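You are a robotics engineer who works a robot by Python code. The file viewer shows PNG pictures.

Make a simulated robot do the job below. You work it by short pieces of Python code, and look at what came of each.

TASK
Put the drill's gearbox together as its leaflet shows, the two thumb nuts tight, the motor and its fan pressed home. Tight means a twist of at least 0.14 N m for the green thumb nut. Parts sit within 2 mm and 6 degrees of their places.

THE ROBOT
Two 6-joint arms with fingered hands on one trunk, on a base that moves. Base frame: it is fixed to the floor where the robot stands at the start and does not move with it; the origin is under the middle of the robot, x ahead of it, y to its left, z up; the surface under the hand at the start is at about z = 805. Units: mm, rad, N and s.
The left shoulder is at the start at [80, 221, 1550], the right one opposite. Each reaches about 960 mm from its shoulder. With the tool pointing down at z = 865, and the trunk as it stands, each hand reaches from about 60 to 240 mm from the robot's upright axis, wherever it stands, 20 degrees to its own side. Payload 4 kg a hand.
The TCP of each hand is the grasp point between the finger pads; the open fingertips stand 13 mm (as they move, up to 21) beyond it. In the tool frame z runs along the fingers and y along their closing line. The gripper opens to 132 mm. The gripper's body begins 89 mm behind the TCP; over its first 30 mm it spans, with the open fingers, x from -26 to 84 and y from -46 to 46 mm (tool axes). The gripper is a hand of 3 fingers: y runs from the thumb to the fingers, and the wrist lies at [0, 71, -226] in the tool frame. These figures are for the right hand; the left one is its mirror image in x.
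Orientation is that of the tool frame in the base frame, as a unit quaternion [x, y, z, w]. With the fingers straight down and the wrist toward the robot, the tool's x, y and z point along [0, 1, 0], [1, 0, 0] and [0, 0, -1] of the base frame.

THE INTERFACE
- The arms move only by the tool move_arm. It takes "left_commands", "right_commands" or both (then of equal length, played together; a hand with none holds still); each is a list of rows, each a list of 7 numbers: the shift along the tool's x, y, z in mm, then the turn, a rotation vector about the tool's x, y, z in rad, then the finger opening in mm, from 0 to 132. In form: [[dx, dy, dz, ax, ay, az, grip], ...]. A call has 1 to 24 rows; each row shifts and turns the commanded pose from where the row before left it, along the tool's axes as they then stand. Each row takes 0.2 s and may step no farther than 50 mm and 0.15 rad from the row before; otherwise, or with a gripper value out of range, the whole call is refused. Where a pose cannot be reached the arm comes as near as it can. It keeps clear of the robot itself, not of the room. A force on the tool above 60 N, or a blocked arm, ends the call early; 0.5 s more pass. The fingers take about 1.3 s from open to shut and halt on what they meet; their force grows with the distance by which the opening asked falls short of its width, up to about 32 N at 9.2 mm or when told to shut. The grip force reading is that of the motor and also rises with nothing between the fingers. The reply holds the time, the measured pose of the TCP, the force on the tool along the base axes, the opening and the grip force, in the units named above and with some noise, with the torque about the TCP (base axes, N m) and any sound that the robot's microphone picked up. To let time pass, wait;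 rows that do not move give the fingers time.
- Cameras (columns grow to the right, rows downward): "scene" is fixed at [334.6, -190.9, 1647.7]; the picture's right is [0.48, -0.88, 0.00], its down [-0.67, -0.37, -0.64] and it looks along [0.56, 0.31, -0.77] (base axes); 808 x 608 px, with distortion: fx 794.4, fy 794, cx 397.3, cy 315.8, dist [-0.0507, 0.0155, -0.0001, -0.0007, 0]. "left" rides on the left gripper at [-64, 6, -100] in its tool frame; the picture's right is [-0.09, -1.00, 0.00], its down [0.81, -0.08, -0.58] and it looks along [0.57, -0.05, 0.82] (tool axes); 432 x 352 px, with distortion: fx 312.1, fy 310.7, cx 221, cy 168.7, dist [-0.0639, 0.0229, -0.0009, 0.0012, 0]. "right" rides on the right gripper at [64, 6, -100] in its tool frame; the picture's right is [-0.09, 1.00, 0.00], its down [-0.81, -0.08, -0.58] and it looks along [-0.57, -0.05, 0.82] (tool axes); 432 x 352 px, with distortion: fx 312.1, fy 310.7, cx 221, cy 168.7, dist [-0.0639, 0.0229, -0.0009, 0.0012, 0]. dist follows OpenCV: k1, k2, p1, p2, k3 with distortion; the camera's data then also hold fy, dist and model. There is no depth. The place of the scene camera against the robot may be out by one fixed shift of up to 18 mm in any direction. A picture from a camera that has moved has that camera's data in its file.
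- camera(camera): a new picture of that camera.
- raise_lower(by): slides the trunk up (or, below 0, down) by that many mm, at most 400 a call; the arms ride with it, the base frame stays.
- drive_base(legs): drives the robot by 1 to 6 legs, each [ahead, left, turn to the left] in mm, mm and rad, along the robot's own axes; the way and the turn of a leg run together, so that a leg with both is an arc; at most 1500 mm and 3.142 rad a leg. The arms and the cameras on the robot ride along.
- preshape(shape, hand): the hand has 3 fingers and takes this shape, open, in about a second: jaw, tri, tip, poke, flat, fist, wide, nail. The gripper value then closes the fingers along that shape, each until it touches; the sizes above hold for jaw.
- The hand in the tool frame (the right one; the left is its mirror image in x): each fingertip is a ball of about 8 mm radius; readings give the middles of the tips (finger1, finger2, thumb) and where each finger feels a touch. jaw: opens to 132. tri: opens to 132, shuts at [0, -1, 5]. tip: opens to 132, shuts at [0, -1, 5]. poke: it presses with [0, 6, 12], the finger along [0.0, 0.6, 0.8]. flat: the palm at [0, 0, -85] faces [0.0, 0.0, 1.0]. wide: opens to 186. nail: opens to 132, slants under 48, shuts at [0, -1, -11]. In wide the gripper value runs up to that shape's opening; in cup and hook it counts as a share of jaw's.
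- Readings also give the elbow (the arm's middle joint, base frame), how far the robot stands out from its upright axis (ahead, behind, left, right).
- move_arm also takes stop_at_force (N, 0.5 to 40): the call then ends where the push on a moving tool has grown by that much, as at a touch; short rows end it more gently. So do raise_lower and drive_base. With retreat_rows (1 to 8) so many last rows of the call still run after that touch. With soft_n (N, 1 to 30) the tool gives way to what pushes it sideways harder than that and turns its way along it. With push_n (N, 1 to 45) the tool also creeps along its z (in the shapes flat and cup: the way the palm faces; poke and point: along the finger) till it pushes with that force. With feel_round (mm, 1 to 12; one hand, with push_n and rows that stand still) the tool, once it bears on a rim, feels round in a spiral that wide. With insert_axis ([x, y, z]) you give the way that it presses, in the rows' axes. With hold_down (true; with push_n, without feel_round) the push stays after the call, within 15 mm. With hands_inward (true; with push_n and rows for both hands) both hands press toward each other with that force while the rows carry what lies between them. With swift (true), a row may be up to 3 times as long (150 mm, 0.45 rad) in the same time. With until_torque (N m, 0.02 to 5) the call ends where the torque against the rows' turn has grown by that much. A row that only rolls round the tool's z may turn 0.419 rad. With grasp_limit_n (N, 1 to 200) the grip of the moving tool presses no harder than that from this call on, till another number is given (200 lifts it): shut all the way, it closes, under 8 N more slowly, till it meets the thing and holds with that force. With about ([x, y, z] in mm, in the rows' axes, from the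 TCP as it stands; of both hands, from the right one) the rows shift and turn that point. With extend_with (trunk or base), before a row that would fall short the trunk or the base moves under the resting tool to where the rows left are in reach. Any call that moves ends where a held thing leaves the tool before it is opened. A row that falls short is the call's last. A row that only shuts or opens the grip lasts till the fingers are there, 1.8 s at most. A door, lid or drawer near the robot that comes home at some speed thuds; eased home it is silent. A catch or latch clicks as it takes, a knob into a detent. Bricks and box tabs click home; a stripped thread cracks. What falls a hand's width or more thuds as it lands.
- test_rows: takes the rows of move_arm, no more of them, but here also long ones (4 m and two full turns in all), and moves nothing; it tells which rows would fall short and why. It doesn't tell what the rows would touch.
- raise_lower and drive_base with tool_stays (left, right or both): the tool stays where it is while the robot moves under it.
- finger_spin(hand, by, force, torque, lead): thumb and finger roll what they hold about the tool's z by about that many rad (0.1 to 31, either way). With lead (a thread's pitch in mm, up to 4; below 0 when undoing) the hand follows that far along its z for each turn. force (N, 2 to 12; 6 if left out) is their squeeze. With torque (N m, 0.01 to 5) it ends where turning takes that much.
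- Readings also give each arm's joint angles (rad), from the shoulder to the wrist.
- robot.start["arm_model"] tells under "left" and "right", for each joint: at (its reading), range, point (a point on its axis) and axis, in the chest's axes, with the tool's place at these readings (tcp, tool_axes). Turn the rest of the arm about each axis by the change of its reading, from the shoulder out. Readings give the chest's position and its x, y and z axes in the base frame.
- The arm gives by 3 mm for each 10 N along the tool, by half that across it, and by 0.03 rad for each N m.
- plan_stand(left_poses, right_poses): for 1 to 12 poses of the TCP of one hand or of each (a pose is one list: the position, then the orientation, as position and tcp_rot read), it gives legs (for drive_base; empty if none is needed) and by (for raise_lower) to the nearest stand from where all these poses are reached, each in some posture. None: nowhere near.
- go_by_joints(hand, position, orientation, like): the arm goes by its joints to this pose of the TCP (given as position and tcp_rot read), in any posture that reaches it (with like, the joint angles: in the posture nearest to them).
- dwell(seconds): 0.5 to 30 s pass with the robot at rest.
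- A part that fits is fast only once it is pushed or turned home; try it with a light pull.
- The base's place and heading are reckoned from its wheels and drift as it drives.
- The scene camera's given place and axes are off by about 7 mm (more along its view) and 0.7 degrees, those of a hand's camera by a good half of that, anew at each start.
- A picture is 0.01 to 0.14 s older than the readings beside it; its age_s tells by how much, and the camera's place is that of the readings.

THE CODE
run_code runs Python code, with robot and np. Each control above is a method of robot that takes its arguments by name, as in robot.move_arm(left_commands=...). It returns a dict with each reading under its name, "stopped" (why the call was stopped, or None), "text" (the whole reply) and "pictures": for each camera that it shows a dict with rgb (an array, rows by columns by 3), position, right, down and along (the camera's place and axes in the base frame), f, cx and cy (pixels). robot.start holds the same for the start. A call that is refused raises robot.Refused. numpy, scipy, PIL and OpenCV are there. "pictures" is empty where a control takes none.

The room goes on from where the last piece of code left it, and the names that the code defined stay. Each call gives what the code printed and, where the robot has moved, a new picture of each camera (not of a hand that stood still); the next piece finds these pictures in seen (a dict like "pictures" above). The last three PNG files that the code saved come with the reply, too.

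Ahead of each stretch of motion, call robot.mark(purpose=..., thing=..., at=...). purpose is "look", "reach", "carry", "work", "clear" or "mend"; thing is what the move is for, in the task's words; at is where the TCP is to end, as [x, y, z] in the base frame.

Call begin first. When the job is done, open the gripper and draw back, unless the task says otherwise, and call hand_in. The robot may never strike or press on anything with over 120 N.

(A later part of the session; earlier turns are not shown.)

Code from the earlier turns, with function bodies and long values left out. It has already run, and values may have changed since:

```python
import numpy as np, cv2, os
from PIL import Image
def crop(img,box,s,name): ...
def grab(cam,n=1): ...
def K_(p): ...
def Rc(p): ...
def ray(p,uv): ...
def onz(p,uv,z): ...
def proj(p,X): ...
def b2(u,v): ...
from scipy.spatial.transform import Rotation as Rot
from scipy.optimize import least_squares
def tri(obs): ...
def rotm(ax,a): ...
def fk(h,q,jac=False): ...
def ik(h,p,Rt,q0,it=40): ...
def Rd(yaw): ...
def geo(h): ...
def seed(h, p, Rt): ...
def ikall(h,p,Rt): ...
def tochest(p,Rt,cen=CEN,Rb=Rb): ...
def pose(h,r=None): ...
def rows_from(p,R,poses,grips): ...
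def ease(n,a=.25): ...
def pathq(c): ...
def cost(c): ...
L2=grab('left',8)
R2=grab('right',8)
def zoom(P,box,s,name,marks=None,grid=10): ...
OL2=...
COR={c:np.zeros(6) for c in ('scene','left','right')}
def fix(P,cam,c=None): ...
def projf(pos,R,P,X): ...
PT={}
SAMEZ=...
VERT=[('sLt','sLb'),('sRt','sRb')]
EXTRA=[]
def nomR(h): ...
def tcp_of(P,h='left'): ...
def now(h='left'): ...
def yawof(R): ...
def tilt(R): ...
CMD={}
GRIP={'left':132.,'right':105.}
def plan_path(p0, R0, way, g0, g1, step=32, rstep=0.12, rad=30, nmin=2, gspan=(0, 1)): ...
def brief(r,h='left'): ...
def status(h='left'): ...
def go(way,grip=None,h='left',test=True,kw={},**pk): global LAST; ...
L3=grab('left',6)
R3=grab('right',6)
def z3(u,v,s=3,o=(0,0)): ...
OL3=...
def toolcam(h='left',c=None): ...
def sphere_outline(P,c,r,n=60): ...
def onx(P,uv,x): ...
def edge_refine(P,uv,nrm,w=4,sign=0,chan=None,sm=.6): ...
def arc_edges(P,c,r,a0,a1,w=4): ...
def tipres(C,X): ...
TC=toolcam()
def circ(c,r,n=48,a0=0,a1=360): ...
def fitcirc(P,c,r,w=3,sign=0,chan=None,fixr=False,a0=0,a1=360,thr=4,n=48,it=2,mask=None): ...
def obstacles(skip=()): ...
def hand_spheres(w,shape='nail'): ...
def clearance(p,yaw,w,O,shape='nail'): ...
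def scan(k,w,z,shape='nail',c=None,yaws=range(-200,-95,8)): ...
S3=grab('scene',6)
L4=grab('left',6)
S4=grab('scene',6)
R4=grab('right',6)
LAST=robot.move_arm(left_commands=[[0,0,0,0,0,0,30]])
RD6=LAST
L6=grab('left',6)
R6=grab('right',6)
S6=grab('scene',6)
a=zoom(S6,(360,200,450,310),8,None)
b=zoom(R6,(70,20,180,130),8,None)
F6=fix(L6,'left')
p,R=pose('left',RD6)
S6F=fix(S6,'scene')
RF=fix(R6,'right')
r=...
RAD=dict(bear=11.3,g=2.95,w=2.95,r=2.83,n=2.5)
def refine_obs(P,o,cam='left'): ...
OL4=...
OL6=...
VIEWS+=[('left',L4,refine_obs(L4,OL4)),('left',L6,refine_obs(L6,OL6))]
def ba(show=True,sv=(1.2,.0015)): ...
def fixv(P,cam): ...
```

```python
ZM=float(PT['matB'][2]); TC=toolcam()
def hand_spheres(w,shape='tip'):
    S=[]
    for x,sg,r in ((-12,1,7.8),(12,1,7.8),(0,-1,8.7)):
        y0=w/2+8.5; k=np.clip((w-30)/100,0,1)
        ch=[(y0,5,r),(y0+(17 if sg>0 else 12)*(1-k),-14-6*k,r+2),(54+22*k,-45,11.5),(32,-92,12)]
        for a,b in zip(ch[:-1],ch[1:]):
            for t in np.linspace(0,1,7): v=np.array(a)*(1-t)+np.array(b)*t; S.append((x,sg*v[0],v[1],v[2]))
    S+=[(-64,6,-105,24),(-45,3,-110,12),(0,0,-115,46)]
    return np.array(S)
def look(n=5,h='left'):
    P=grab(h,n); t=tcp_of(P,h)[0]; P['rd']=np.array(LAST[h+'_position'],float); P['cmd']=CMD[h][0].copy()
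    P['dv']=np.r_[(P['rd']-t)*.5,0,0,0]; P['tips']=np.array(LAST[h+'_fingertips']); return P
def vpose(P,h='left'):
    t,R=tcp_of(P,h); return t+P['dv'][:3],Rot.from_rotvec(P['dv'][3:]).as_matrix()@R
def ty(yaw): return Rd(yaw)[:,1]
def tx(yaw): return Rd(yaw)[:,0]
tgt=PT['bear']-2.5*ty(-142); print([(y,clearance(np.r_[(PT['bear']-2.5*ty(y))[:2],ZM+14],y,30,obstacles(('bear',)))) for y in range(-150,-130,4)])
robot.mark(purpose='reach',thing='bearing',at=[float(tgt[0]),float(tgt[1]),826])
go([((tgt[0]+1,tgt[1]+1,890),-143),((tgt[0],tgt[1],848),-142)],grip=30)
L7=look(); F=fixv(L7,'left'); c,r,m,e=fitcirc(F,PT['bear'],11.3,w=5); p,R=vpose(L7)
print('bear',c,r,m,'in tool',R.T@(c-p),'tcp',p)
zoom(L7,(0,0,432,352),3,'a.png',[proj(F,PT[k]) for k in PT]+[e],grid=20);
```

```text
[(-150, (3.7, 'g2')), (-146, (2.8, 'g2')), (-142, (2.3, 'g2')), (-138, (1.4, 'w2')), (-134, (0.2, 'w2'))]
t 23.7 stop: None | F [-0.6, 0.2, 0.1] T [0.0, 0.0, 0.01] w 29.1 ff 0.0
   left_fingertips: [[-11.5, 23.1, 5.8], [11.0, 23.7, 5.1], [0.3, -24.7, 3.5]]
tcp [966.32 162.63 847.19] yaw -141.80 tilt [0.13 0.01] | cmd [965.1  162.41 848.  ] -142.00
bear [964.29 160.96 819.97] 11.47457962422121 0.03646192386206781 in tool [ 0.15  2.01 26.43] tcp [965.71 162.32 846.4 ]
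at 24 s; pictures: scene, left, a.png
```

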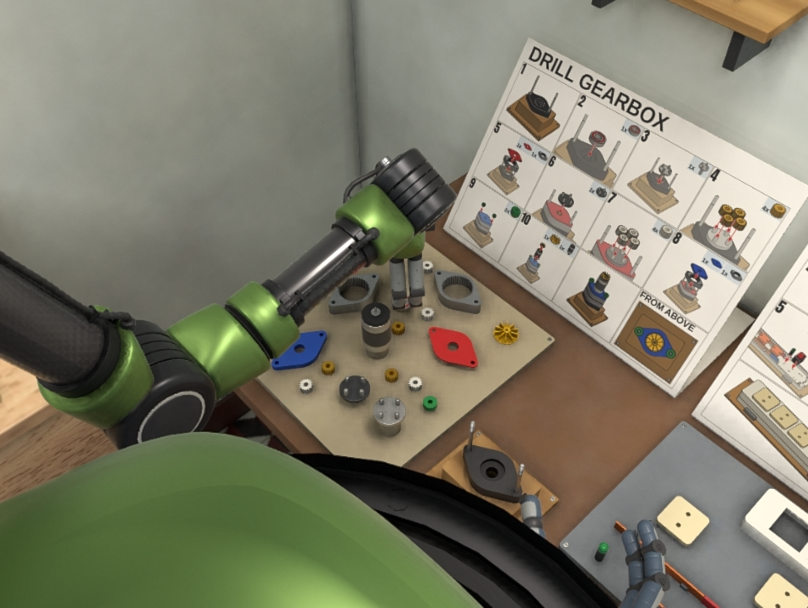

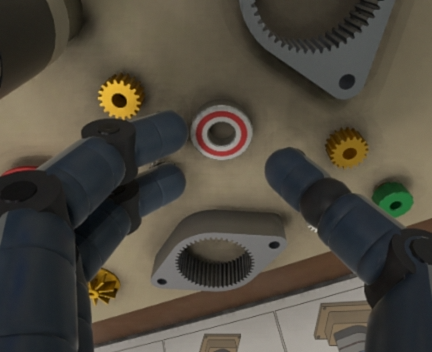

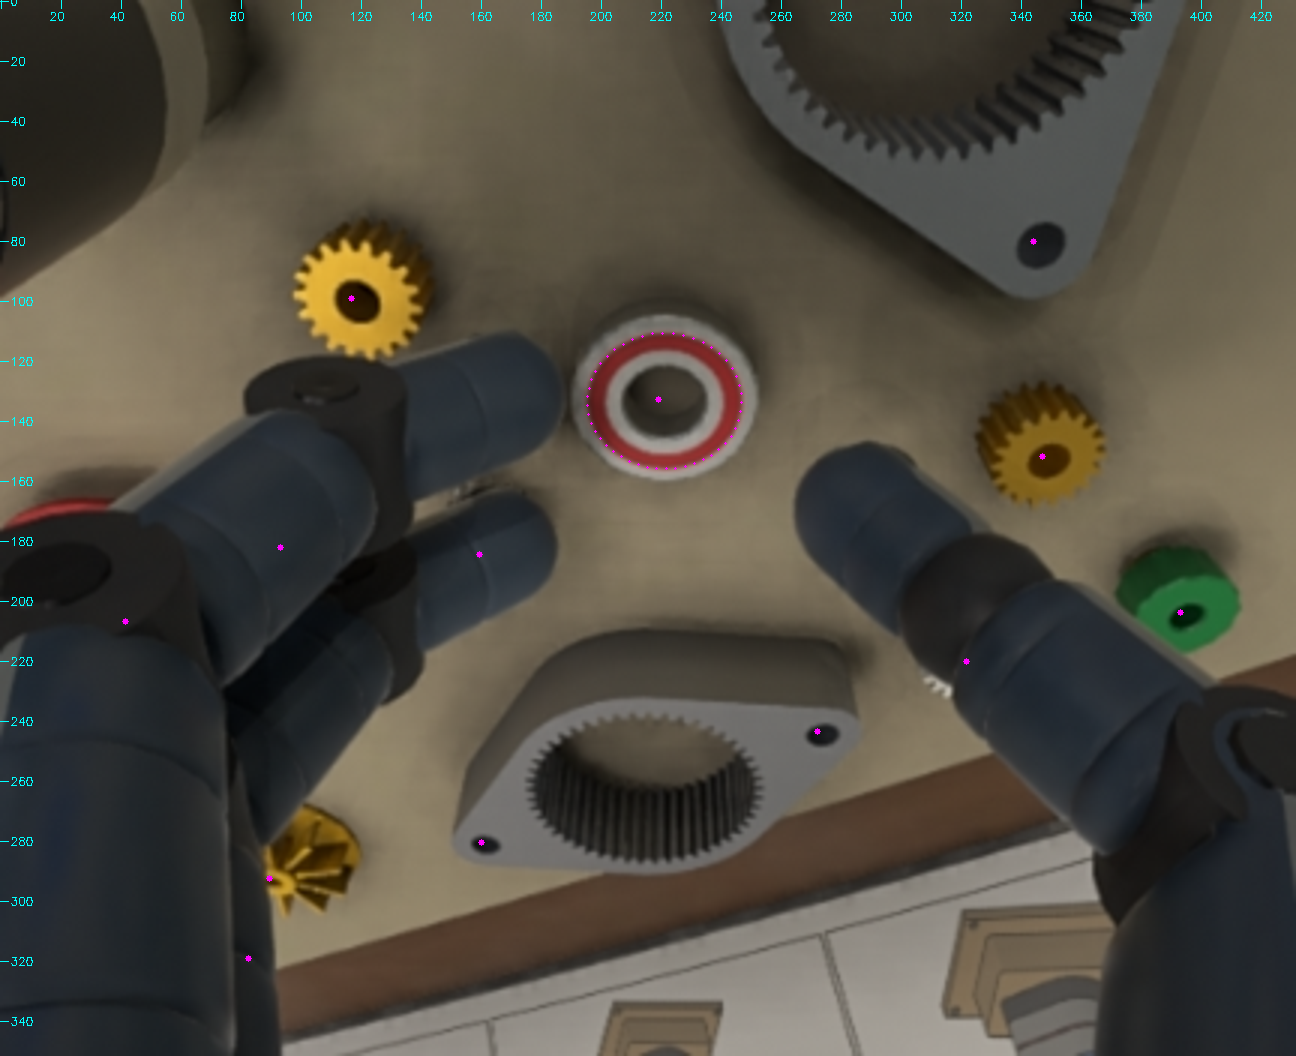

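```python
def mv(rows,h='left',show=True,**kw):
    # rows: list of (dx,dy,dz) in base axes [,dyaw deg], grip
    global LAST
    p,R=CMD[h]; p=p.copy(); P=[];G=[]
    for r in rows:
        d=np.array(r[0],float); p=p+d[:3]
        if len(d)>3: R=rotm((0,0,1),np.radians(d[3]))@R
        P.append((p,R)); G.append(GRIP[h] if r[1] is None else r[1]); GRIP[h]=G[-1]
    before=est(h)
    LAST=robot.move_arm(**{h+'_commands':rows_from(*CMD[h],P,G)},**kw)
    if LAST['stopped'] or 'push_n' in kw or 'soft_n' in kw: CMD[h]=(est(h),P[-1][1] if len(rows[0][0])==3 else now(h)[1])
    else: CMD[h]=P[-1]
    if show: brief(LAST,h); print('   est',est(h),'moved',est(h)-before,'cmd',CMD[h][0],'yaw %.2f'%yawof(now(h)[1]))
    return LAST
def est(h='left'): return (now(h)[0]+np.array(LAST[h+'_position']))/2
c,r,m,e=fitcirc(F,c,13.9,w=2.5); print(c,r,m)
mv([((0,0,-4),None),((0,0,-6),None),((0,0,-4),None),((0,0,-2.5),None)]+[((0,0,-.8),None)]*11,stop_at_force=2)
L8=look(); R8=grab('right',5); F=fixv(L8,'left'); p,R=vpose(L8)
c,r,m,e=fitcirc(F,PT['bear'],11.4,w=4); print('bear',c,r,m,'in tool',R.T@(c-p),'tcp',p)
zoom(L8,(100,80,340,280),5,'a.png',[e],grid=20);
```

```text
[964.07 161.17 819.97] 13.718332954505223 0.09048260749948422
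t 27.3 stop: stopped in row 15 (left hand): the force on the tool changed by as much as was asked; the commanded pose now lies on the row's line, as far along as the tool got | F [-0.1, -0.5, 0.0] T [0.0, -0.01, 0.01] w 29.6 ff 0.0
   left_fingertips: [[-11.5, 23.1, 5.8], [11.0, 23.7, 5.1], [0.3, -24.7, 3.5]]
   stopped in row 15 (left hand): the force on the tool changed by as much as was asked; the commanded pose now lies on the row's line, as far along as the tool got
   est [966.7  163.18 824.27] moved [  0.99   0.86 -22.13] cmd [966.7  163.18 824.27] yaw -141.84
bear [964.41 161.52 819.97] 11.440546995448393 0.03318862167818448 in tool [-0.11  2.83  4.3 ] tcp [966.7  163.18 824.27]
at 27 s; pictures: scene, left, a.png
```

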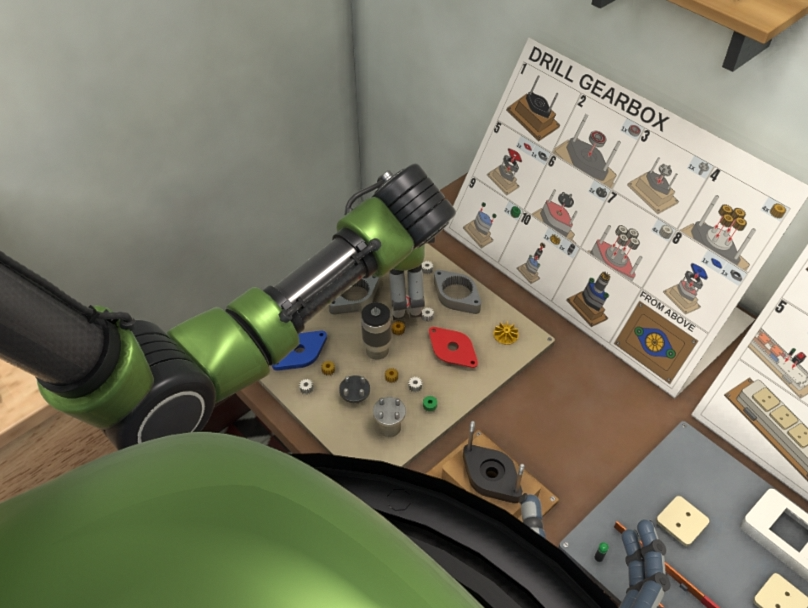

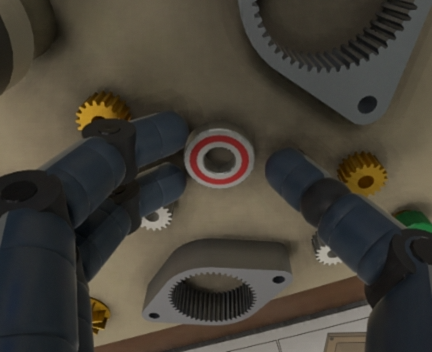

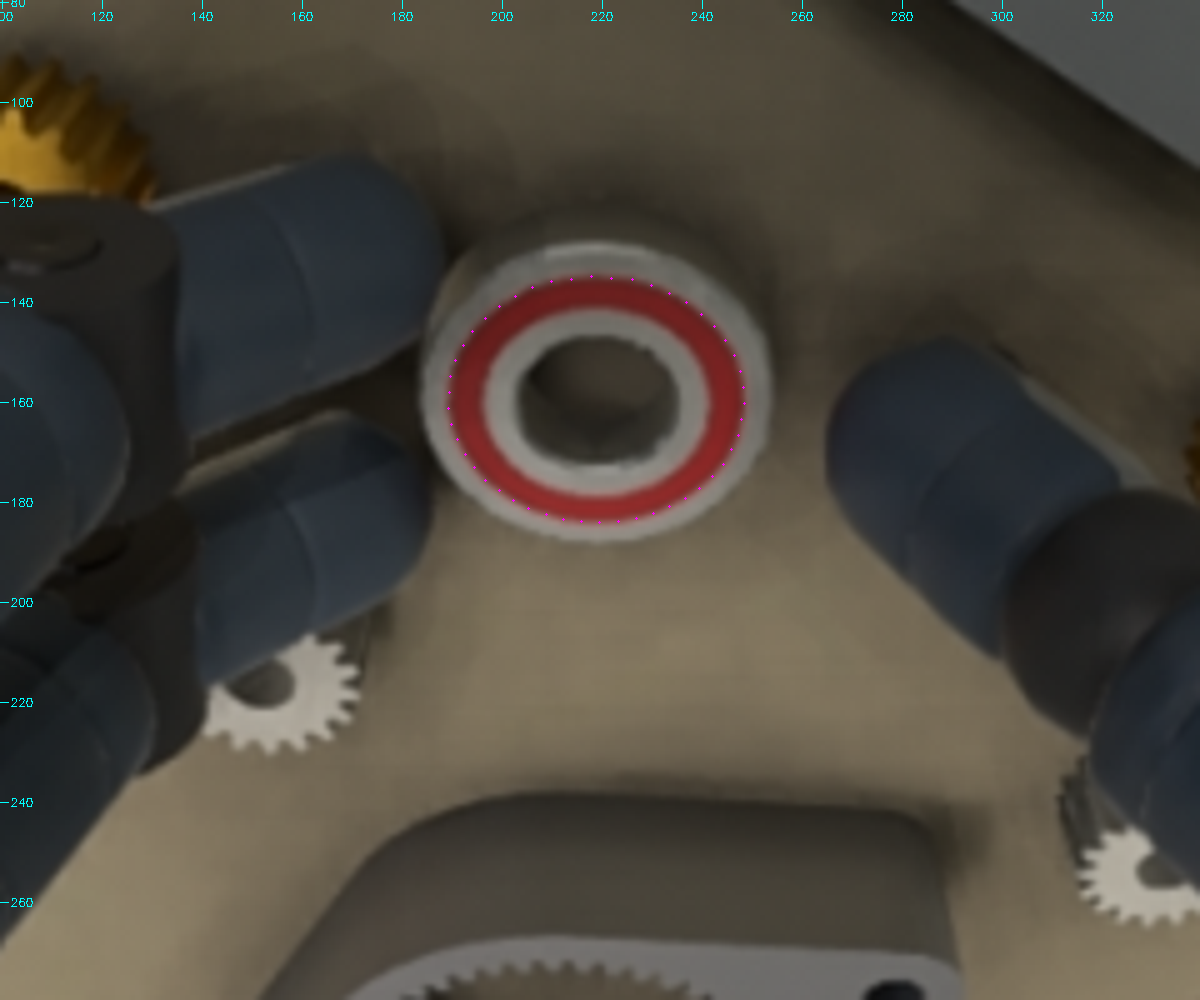

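```python
RADS=dict(bear=11.4,g1=2.95,g2=2.95,g3=2.95,g4=2.95,w1=2.95,w2=2.95,w3=2.95,w4=2.95,rAF=2.83,rAN=2.83,rBL=2.83,rBR=2.83,blueF=2.83,blueN=2.83,redL=2.83,redR=2.83,nutA=2.5,nutB=2.5)
def resect(P,names,w=4,cam='left',show=True):
    o={}
    for it in range(2):
        F=fixv(P,cam)
        for k in names:
            c,r,m,e=fitcirc(F,PT[k],RADS[k],w=w if it==0 else 2,fixr=(it==0)); 
            if len(e)>24 and m<.2: o[k]=tuple(proj(F,c))
            else: o.pop(k,None)
        d0=np.r_[(P['rd']-tcp_of(P,cam)[0])*.5,0,0,0]
        def f(d):
            P['dv']=d; return np.r_[((proj(fixv(P,cam),np.array([PT[k] for k in o]))-np.array(list(o.values())))/.25).ravel(),(d-d0)/np.array([.8]*3+[.001]*3)]
        s=least_squares(f,d0,loss='soft_l1'); P['dv']=s.x
    if show: print('resect',list(o),'dv-prior',s.x[:3]-d0[:3],np.degrees(s.x[3:]),'res',np.abs(s.fun[:-6]*.25).max().round(2),'tcp',vpose(P,cam)[0])
    return o
o=resect(L7,['bear','g2','g1','rAF','rBL','rBR']); VIEWS.append(('left',L7,o))
o=resect(L8,['bear','w2','g1','rAF','rBL','rBR']); VIEWS.append(('left',L8,o))
robot.mark(purpose='reach',thing='bearing',at=[966.3,162.9,825.8])
mv([((-.4,-.3,1.5),None),((0,0,0),0)],grasp_limit_n=8)
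L9=look(); F=fixv(L9,'left'); p,R=vpose(L9)
c,r,m,e=fitcirc(F,PT['bear'],11.4,w=5); print('bear',c,r,m,'in tool',R.T@(c-p),'tcp',p)
zoom(L9,(100,80,340,280),5,'a.png',[e],grid=20);
```

```text
resect ['bear', 'g2', 'g1', 'rAF', 'rBL', 'rBR'] dv-prior [-0.92 -0.3  -0.44] [-0.01  0.03  0.01] res 0.18 tcp [964.8  162.01 845.95]
resect ['bear', 'w2', 'rAF', 'rBL', 'rBR', 'g1'] dv-prior [-1.23 -0.67 -0.18] [-0.04  0.01  0.01] res 0.33 tcp [965.47 162.51 824.09]
t 28.8 stop: None | F [-1.2, 0.5, 4.3] T [0.02, -0.01, 0.0] w 16.2 ff 5.1
   left_fingertips: [[-12.1, 15.1, 4.5], [11.2, 14.5, 5.3], [-0.2, -14.7, 3.6]]
   left_touch: [[-7.5, 12.4, 10.2], [7.1, 11.3, 11.0], [-1.3, -12.1, 10.4]]
   est [966.99 163.26 827.69] moved [0.28 0.08 3.42] cmd [966.3  162.88 825.77] yaw -141.91
bear [962.66 161.85 819.97] 12.209976768471906 0.34244980229104005 in tool [-1.56  4.29  7.72] tcp [966.99 163.26 827.69]
at 29 s; pictures: scene, left, a.png
```

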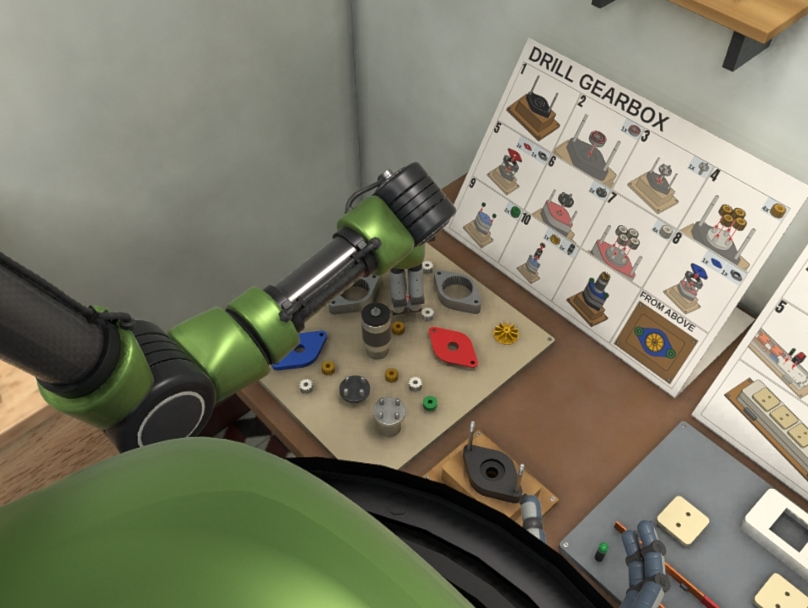

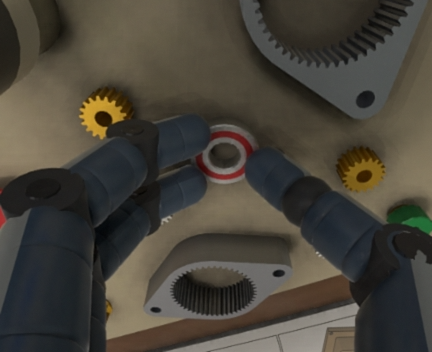

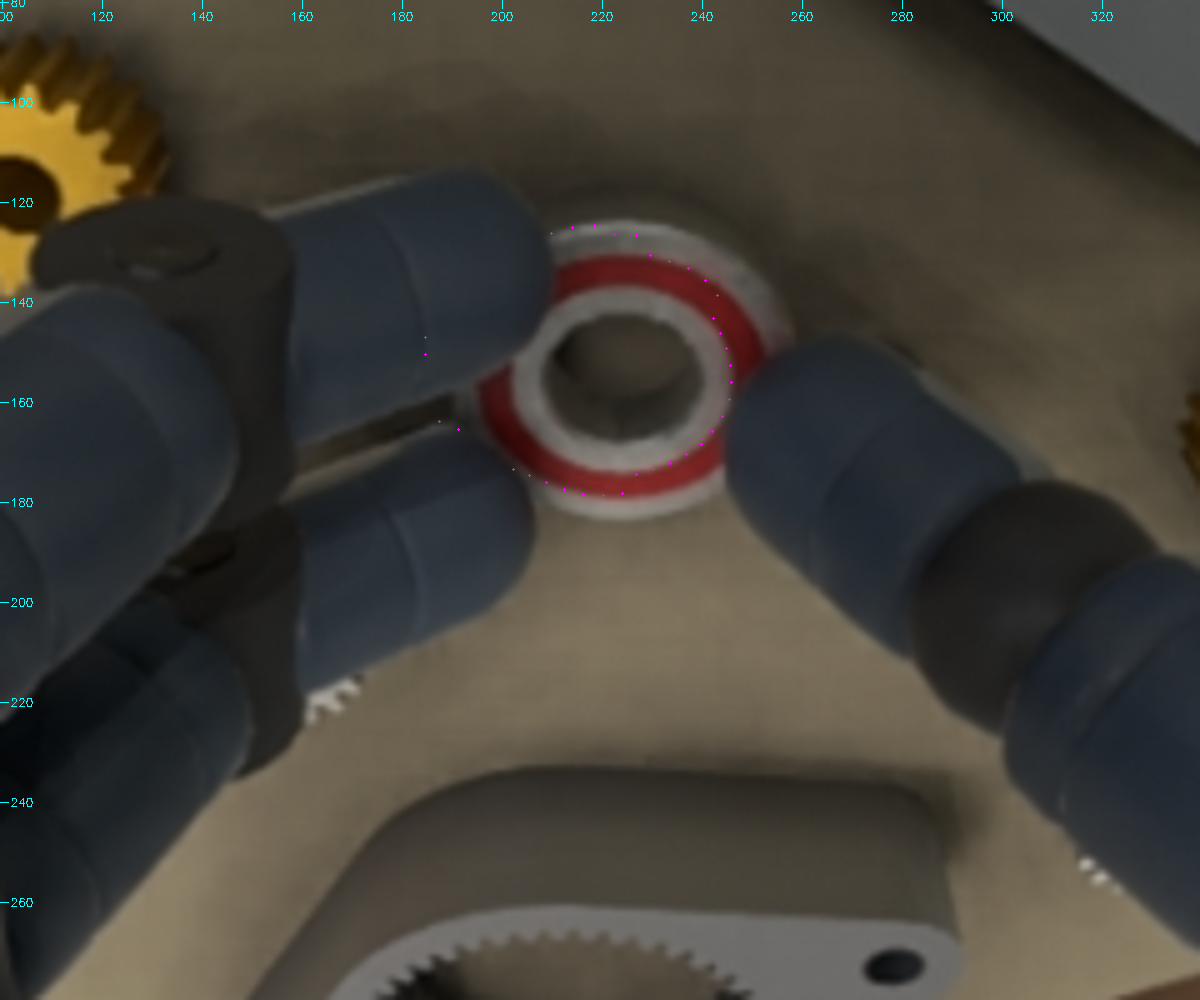

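```python
o=resect(L9,['g2','g1','rAF','rBL','rBR']); F=fixv(L9,'left'); p,R=vpose(L9)
c,r,m,e=fitcirc(F,onz(F,(224,155),PT['bear'][2]),8.4,w=3); print('bear',c,r,m,'in tool',R.T@(c-p))
print('g2',fitcirc(F,PT['g2'],2.95)[:3],PT['g2'])
robot.mark(purpose='mend',thing='bearing',at=[965.5,162.5,824])
mv([((0,0,0),28)])
mv([((0,0,-1),28),((0,0,0),28),((0,0,0),28),((0,0,0),28)],push_n=3)
L10=look(); o=resect(L10,['g1','rAF','rBL','rBR']); F=fixv(L10,'left'); p,R=vpose(L10)
c,r,m,e=fitcirc(F,c,8.4,w=3); print('bear',c,r,m,'in tool',R.T@(c-p),'tcp',p)
zoom(L10,(70,80,340,280),5,'a.png',[e],grid=20);
```

```text
resect ['g2', 'g1', 'rAF', 'rBL', 'rBR'] dv-prior [-1.44 -1.44 -0.54] [-0.07  0.03  0.08] res 0.22 tcp [965.55 161.82 827.16]
bear [964.57 161.68 819.97] 8.714719698519787 0.04602024874058941 in tool [-0.49  0.87  7.19]
g2 (array([920.75, 143.91, 821.74]), np.float64(3.1526362101707655), 0.035497709990506054) [920.79 143.86 821.74]
t 29.7 stop: None | F [0.6, 0.2, 0.5] T [0.01, 0.01, -0.01] w 28.5 ff 0.0
   left_mean force: [-0.86, -0.4, 1.91]
   left_fingertips: [[-11.9, 21.6, 6.2], [11.4, 22.1, 5.6], [-0.8, -23.5, 4.4]]
   est [967.15 162.42 826.15] moved [ 0.16 -0.84 -1.55] cmd [966.3  162.88 825.77] yaw -141.87
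t 30.7 stop: None | F [-0.6, 0.6, 2.6] T [-0.05, 0.02, -0.03] w 29.3 ff 0.0
   left_mean force: [-0.87, 0.51, 3.7]
   left_fingertips: [[-11.9, 21.2, 4.7], [11.4, 22.1, 5.6], [0.1, -23.7, 3.9]]
   left_touch: [[-12.2, 20.3, 14.1], [10.5, 20.4, 13.7], [-0.3, -25.0, 14.6]]
   est [966.58 162.83 823.93] moved [-0.57  0.41 -2.22] cmd [966.58 162.83 823.93] yaw -141.93
resect ['rAF', 'rBL', 'rBR', 'g1'] dv-prior [-1.26 -1.19 -0.16] [-0.03  0.01  0.02] res 0.11 tcp [965.32 161.64 823.77]
bear [964.59 161.69 819.97] 8.73778942406051 0.03533193998969608 in tool [-0.49  0.53  3.81] tcp [965.32 161.64 823.77]
at 31 s; pictures: scene, left, a.png
```

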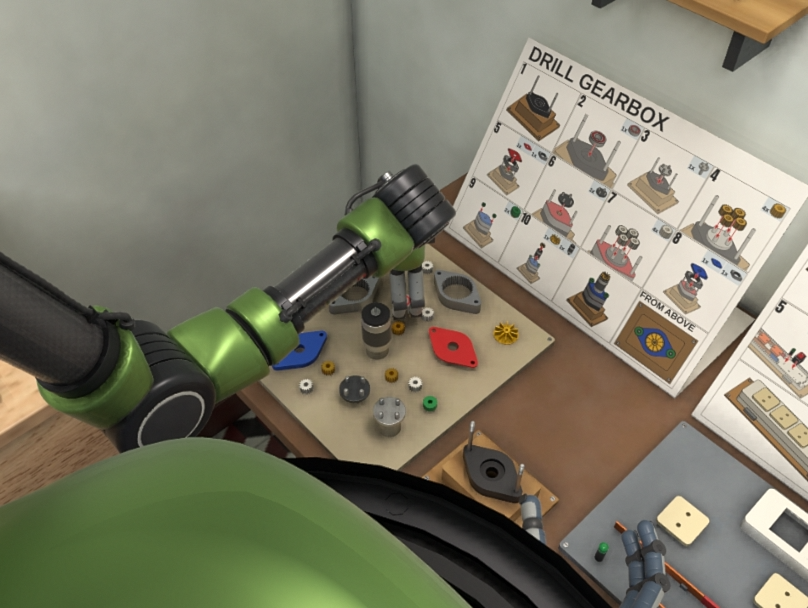

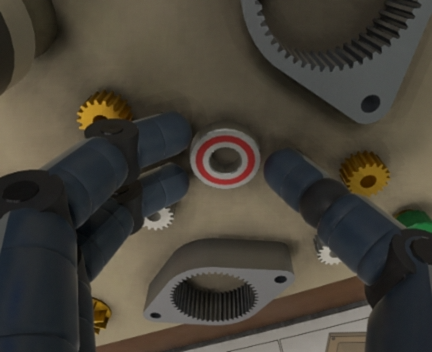

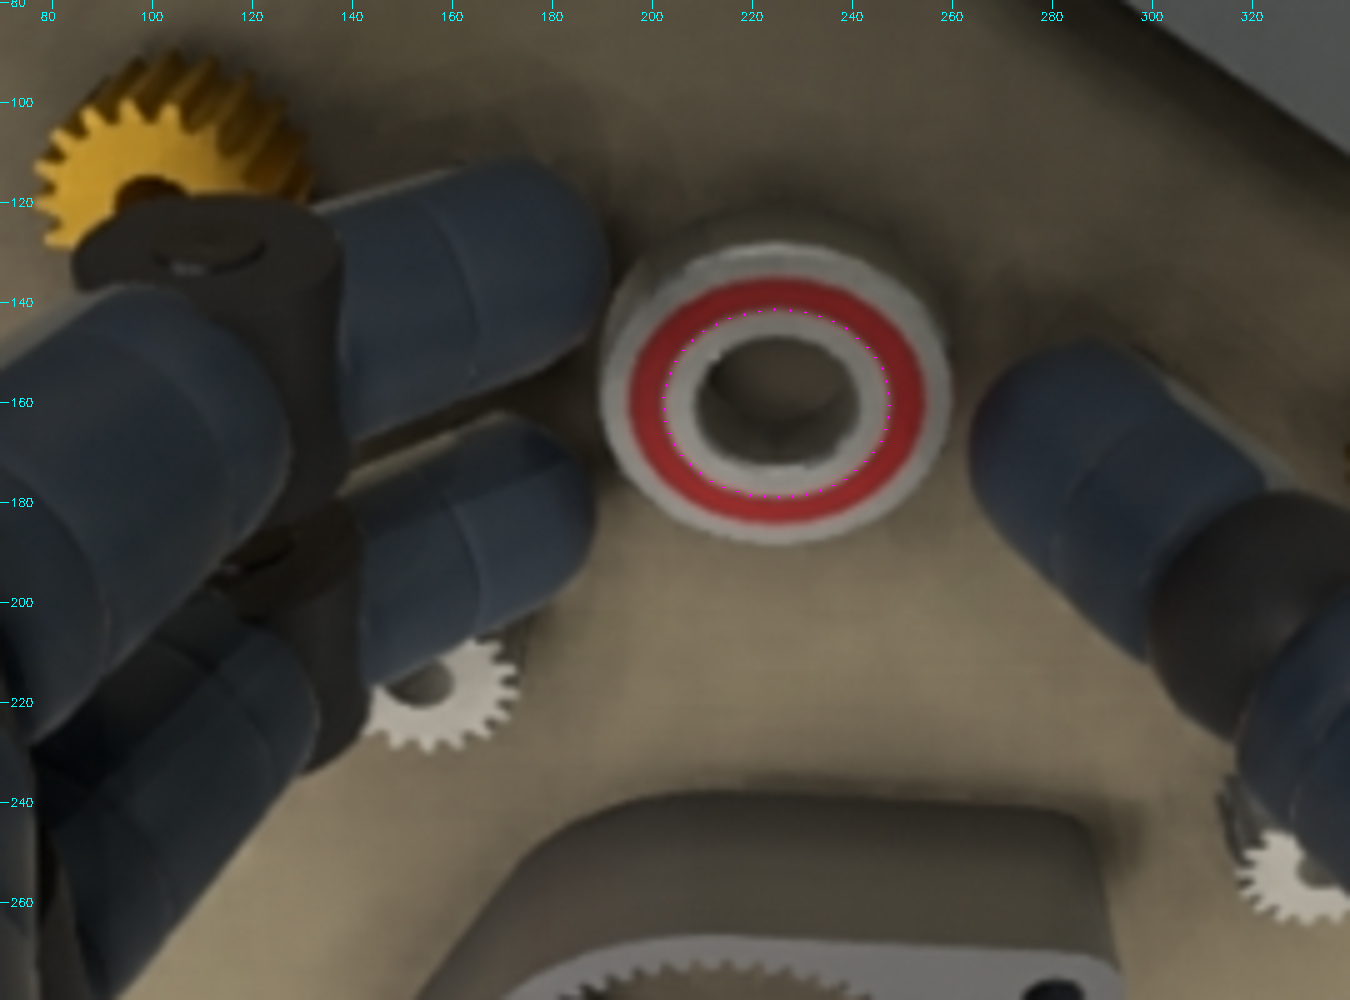

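```python
robot.mark(purpose='reach',thing='bearing',at=[966,162.5,824])
mv([((0,0,0),0),((0,0,0),0),((0,0,0),0)],push_n=3,grasp_limit_n=5)
RD11=LAST; L11=look(); o=resect(L11,['g2','g1','rAF','rBL','rBR']); F=fixv(L11,'left'); p,R=vpose(L11)
c,r,m,e=fitcirc(F,c,8.7,w=3); print('bear',c,r,m,'in tool',R.T@(c-p),'tcp',p)
zoom(L11,(70,80,340,280),5,'a.png',[e],grid=20);
```

```text
t 32.0 stop: None | F [0.0, 0.3, 2.5] T [0.01, 0.0, 0.02] w 22.0 ff 4.1
   left_mean force: [0.04, -0.41, 2.53]
   left_fingertips: [[-12.4, 18.2, 5.1], [11.8, 17.7, 5.9], [0.3, -19.1, 4.0]]
   left_touch: [[-6.4, 13.3, 7.0], [7.6, 12.9, 6.9], [-1.5, -13.1, 7.6]]
   est [966.37 162.58 824.45] moved [-0.21 -0.25  0.52] cmd [966.37 162.58 824.45] yaw -141.81
resect ['g2', 'rAF', 'rBL', 'rBR', 'g1'] dv-prior [-1.02 -0.76 -0.62] [-0.    0.01 -0.03] res 0.11 tcp [965.35 161.82 823.83]
bear [964.09 161.6  819.97] 8.743841887435265 0.004663065130252164 in tool [-0.6   1.13  3.86] tcp [965.35 161.82 823.83]
at 32 s; pictures: scene, left, a.png
```

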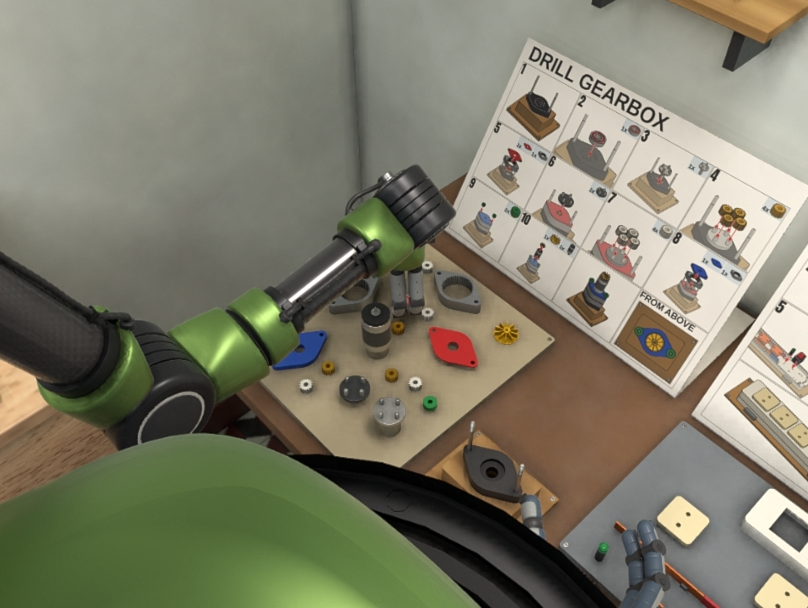

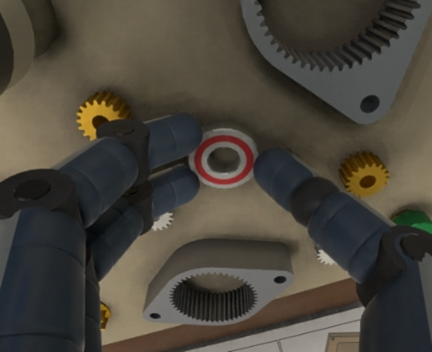

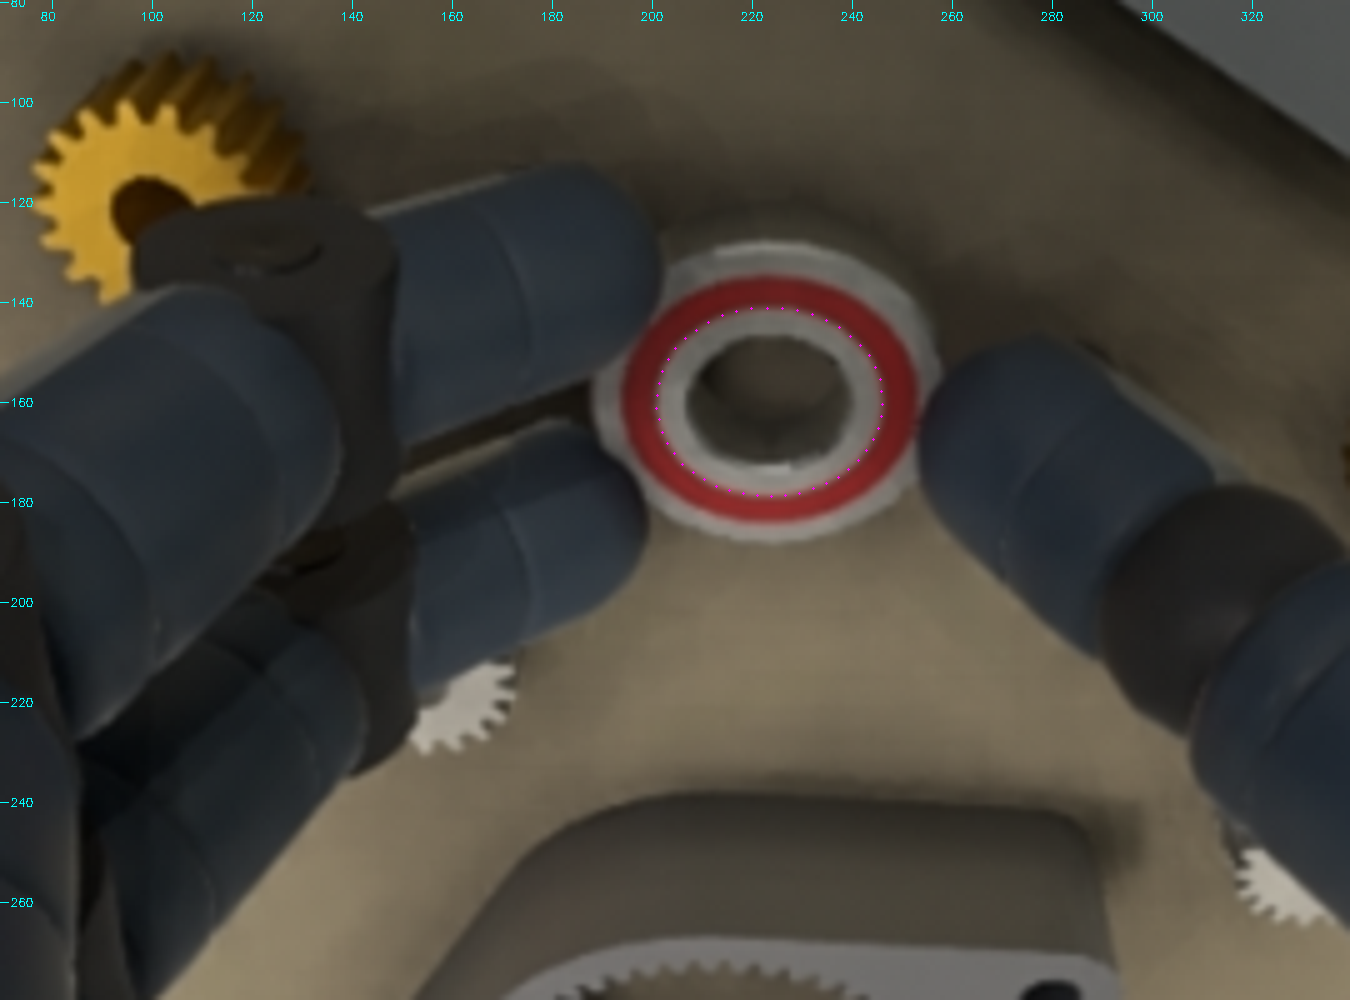

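```python
BT0=R.T@(c-p)
robot.mark(purpose='carry',thing='bearing',at=[764,-61.5,868])
mv([((0,0,3),0),((0,0,6),0),((0,0,8),0),((0,0,8),0)])
RD12=LAST; L12=look(); c,r,m,e=fitcirc(dict(TC,rgb=L12['rgb']),BT0,8.74,w=4); print('bear in tool',c,r,m,BT0)
zoom(L12,(70,80,340,280),5,'a.png',[e],grid=20);
```

```text
t 33.2 stop: stopped in row 4 (left hand): the held thing left the tool; the commanded pose is now the measured one | F [0.2, 0.3, -0.9] T [0.01, 0.01, -0.03] w 10.1 ff 0.0
   left_fingertips: [[-12.4, 12.6, 5.3], [12.6, 11.7, 5.2], [-0.6, -13.3, 4.3]]
   stopped in row 4 (left hand): the held thing left the tool; the commanded pose is now the measured one
   est [966.26 162.86 834.08] moved [-0.11  0.28  9.63] cmd [966.26 162.86 834.08] yaw -141.74
bear in tool [-1.71  1.72  3.86] 7.682626390600965 0.20287322213216674 [-0.6   1.13  3.86]
at 33 s; pictures: scene, left, a.png
```

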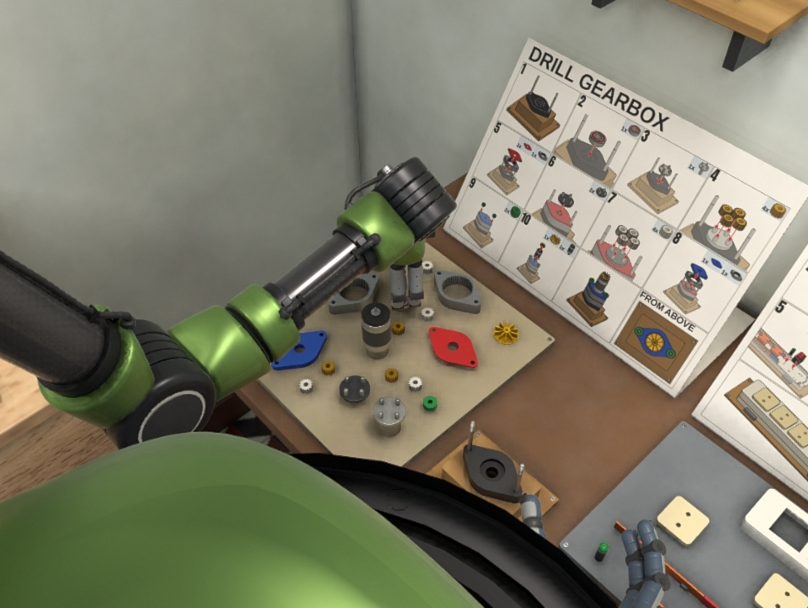

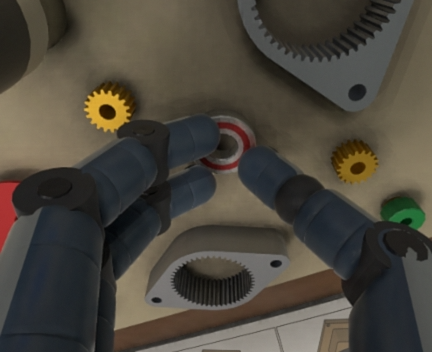

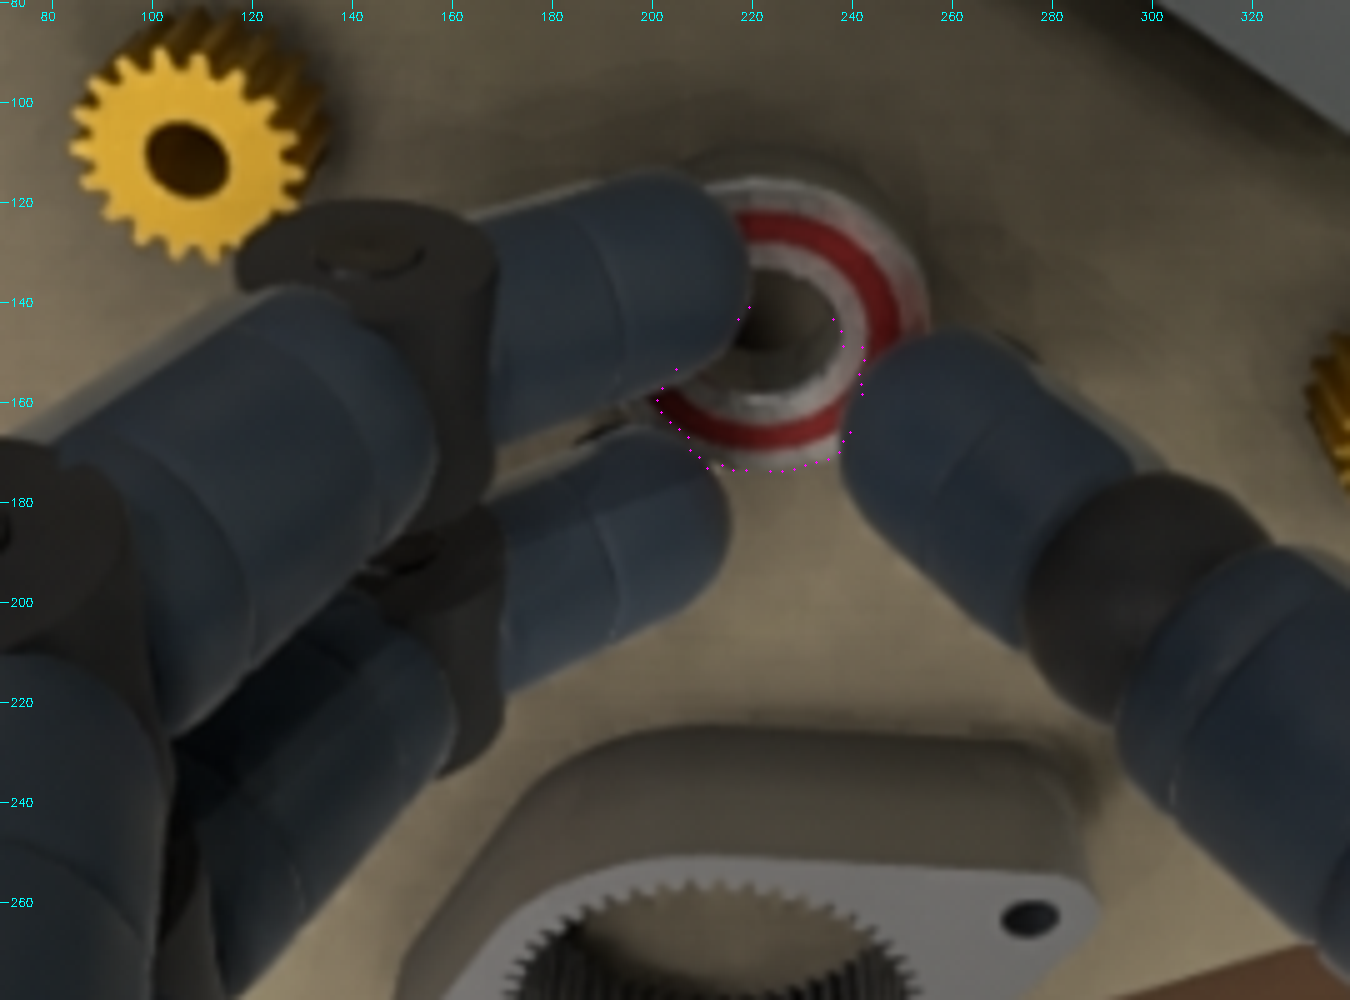

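```python
def gam(P,g=.55):
    Q=dict(P); Q['rgb']=(255*(P['rgb']/255.)**g).astype(np.uint8); return Q
a=zoom(gam(L4),(90,115,350,250),5,None); b=zoom(gam(L7),(90,95,350,230),5,None)
Image.fromarray(np.vstack([a,b])).save('a.png')
a=zoom(gam(R4),(130,95,185,150),12,None); b=zoom(gam(R6),(115,65,170,120),12,None)
Image.fromarray(np.hstack([a,b])).save('b.png')
Image.fromarray(np.hstack([zoom(gam(R2),(0,120,110,300),5,None),zoom(gam(R2),(330,70,432,250),5,None)])).save('c.png')
```

```text
at 33 s; pictures: a.png, b.png, c.png
```

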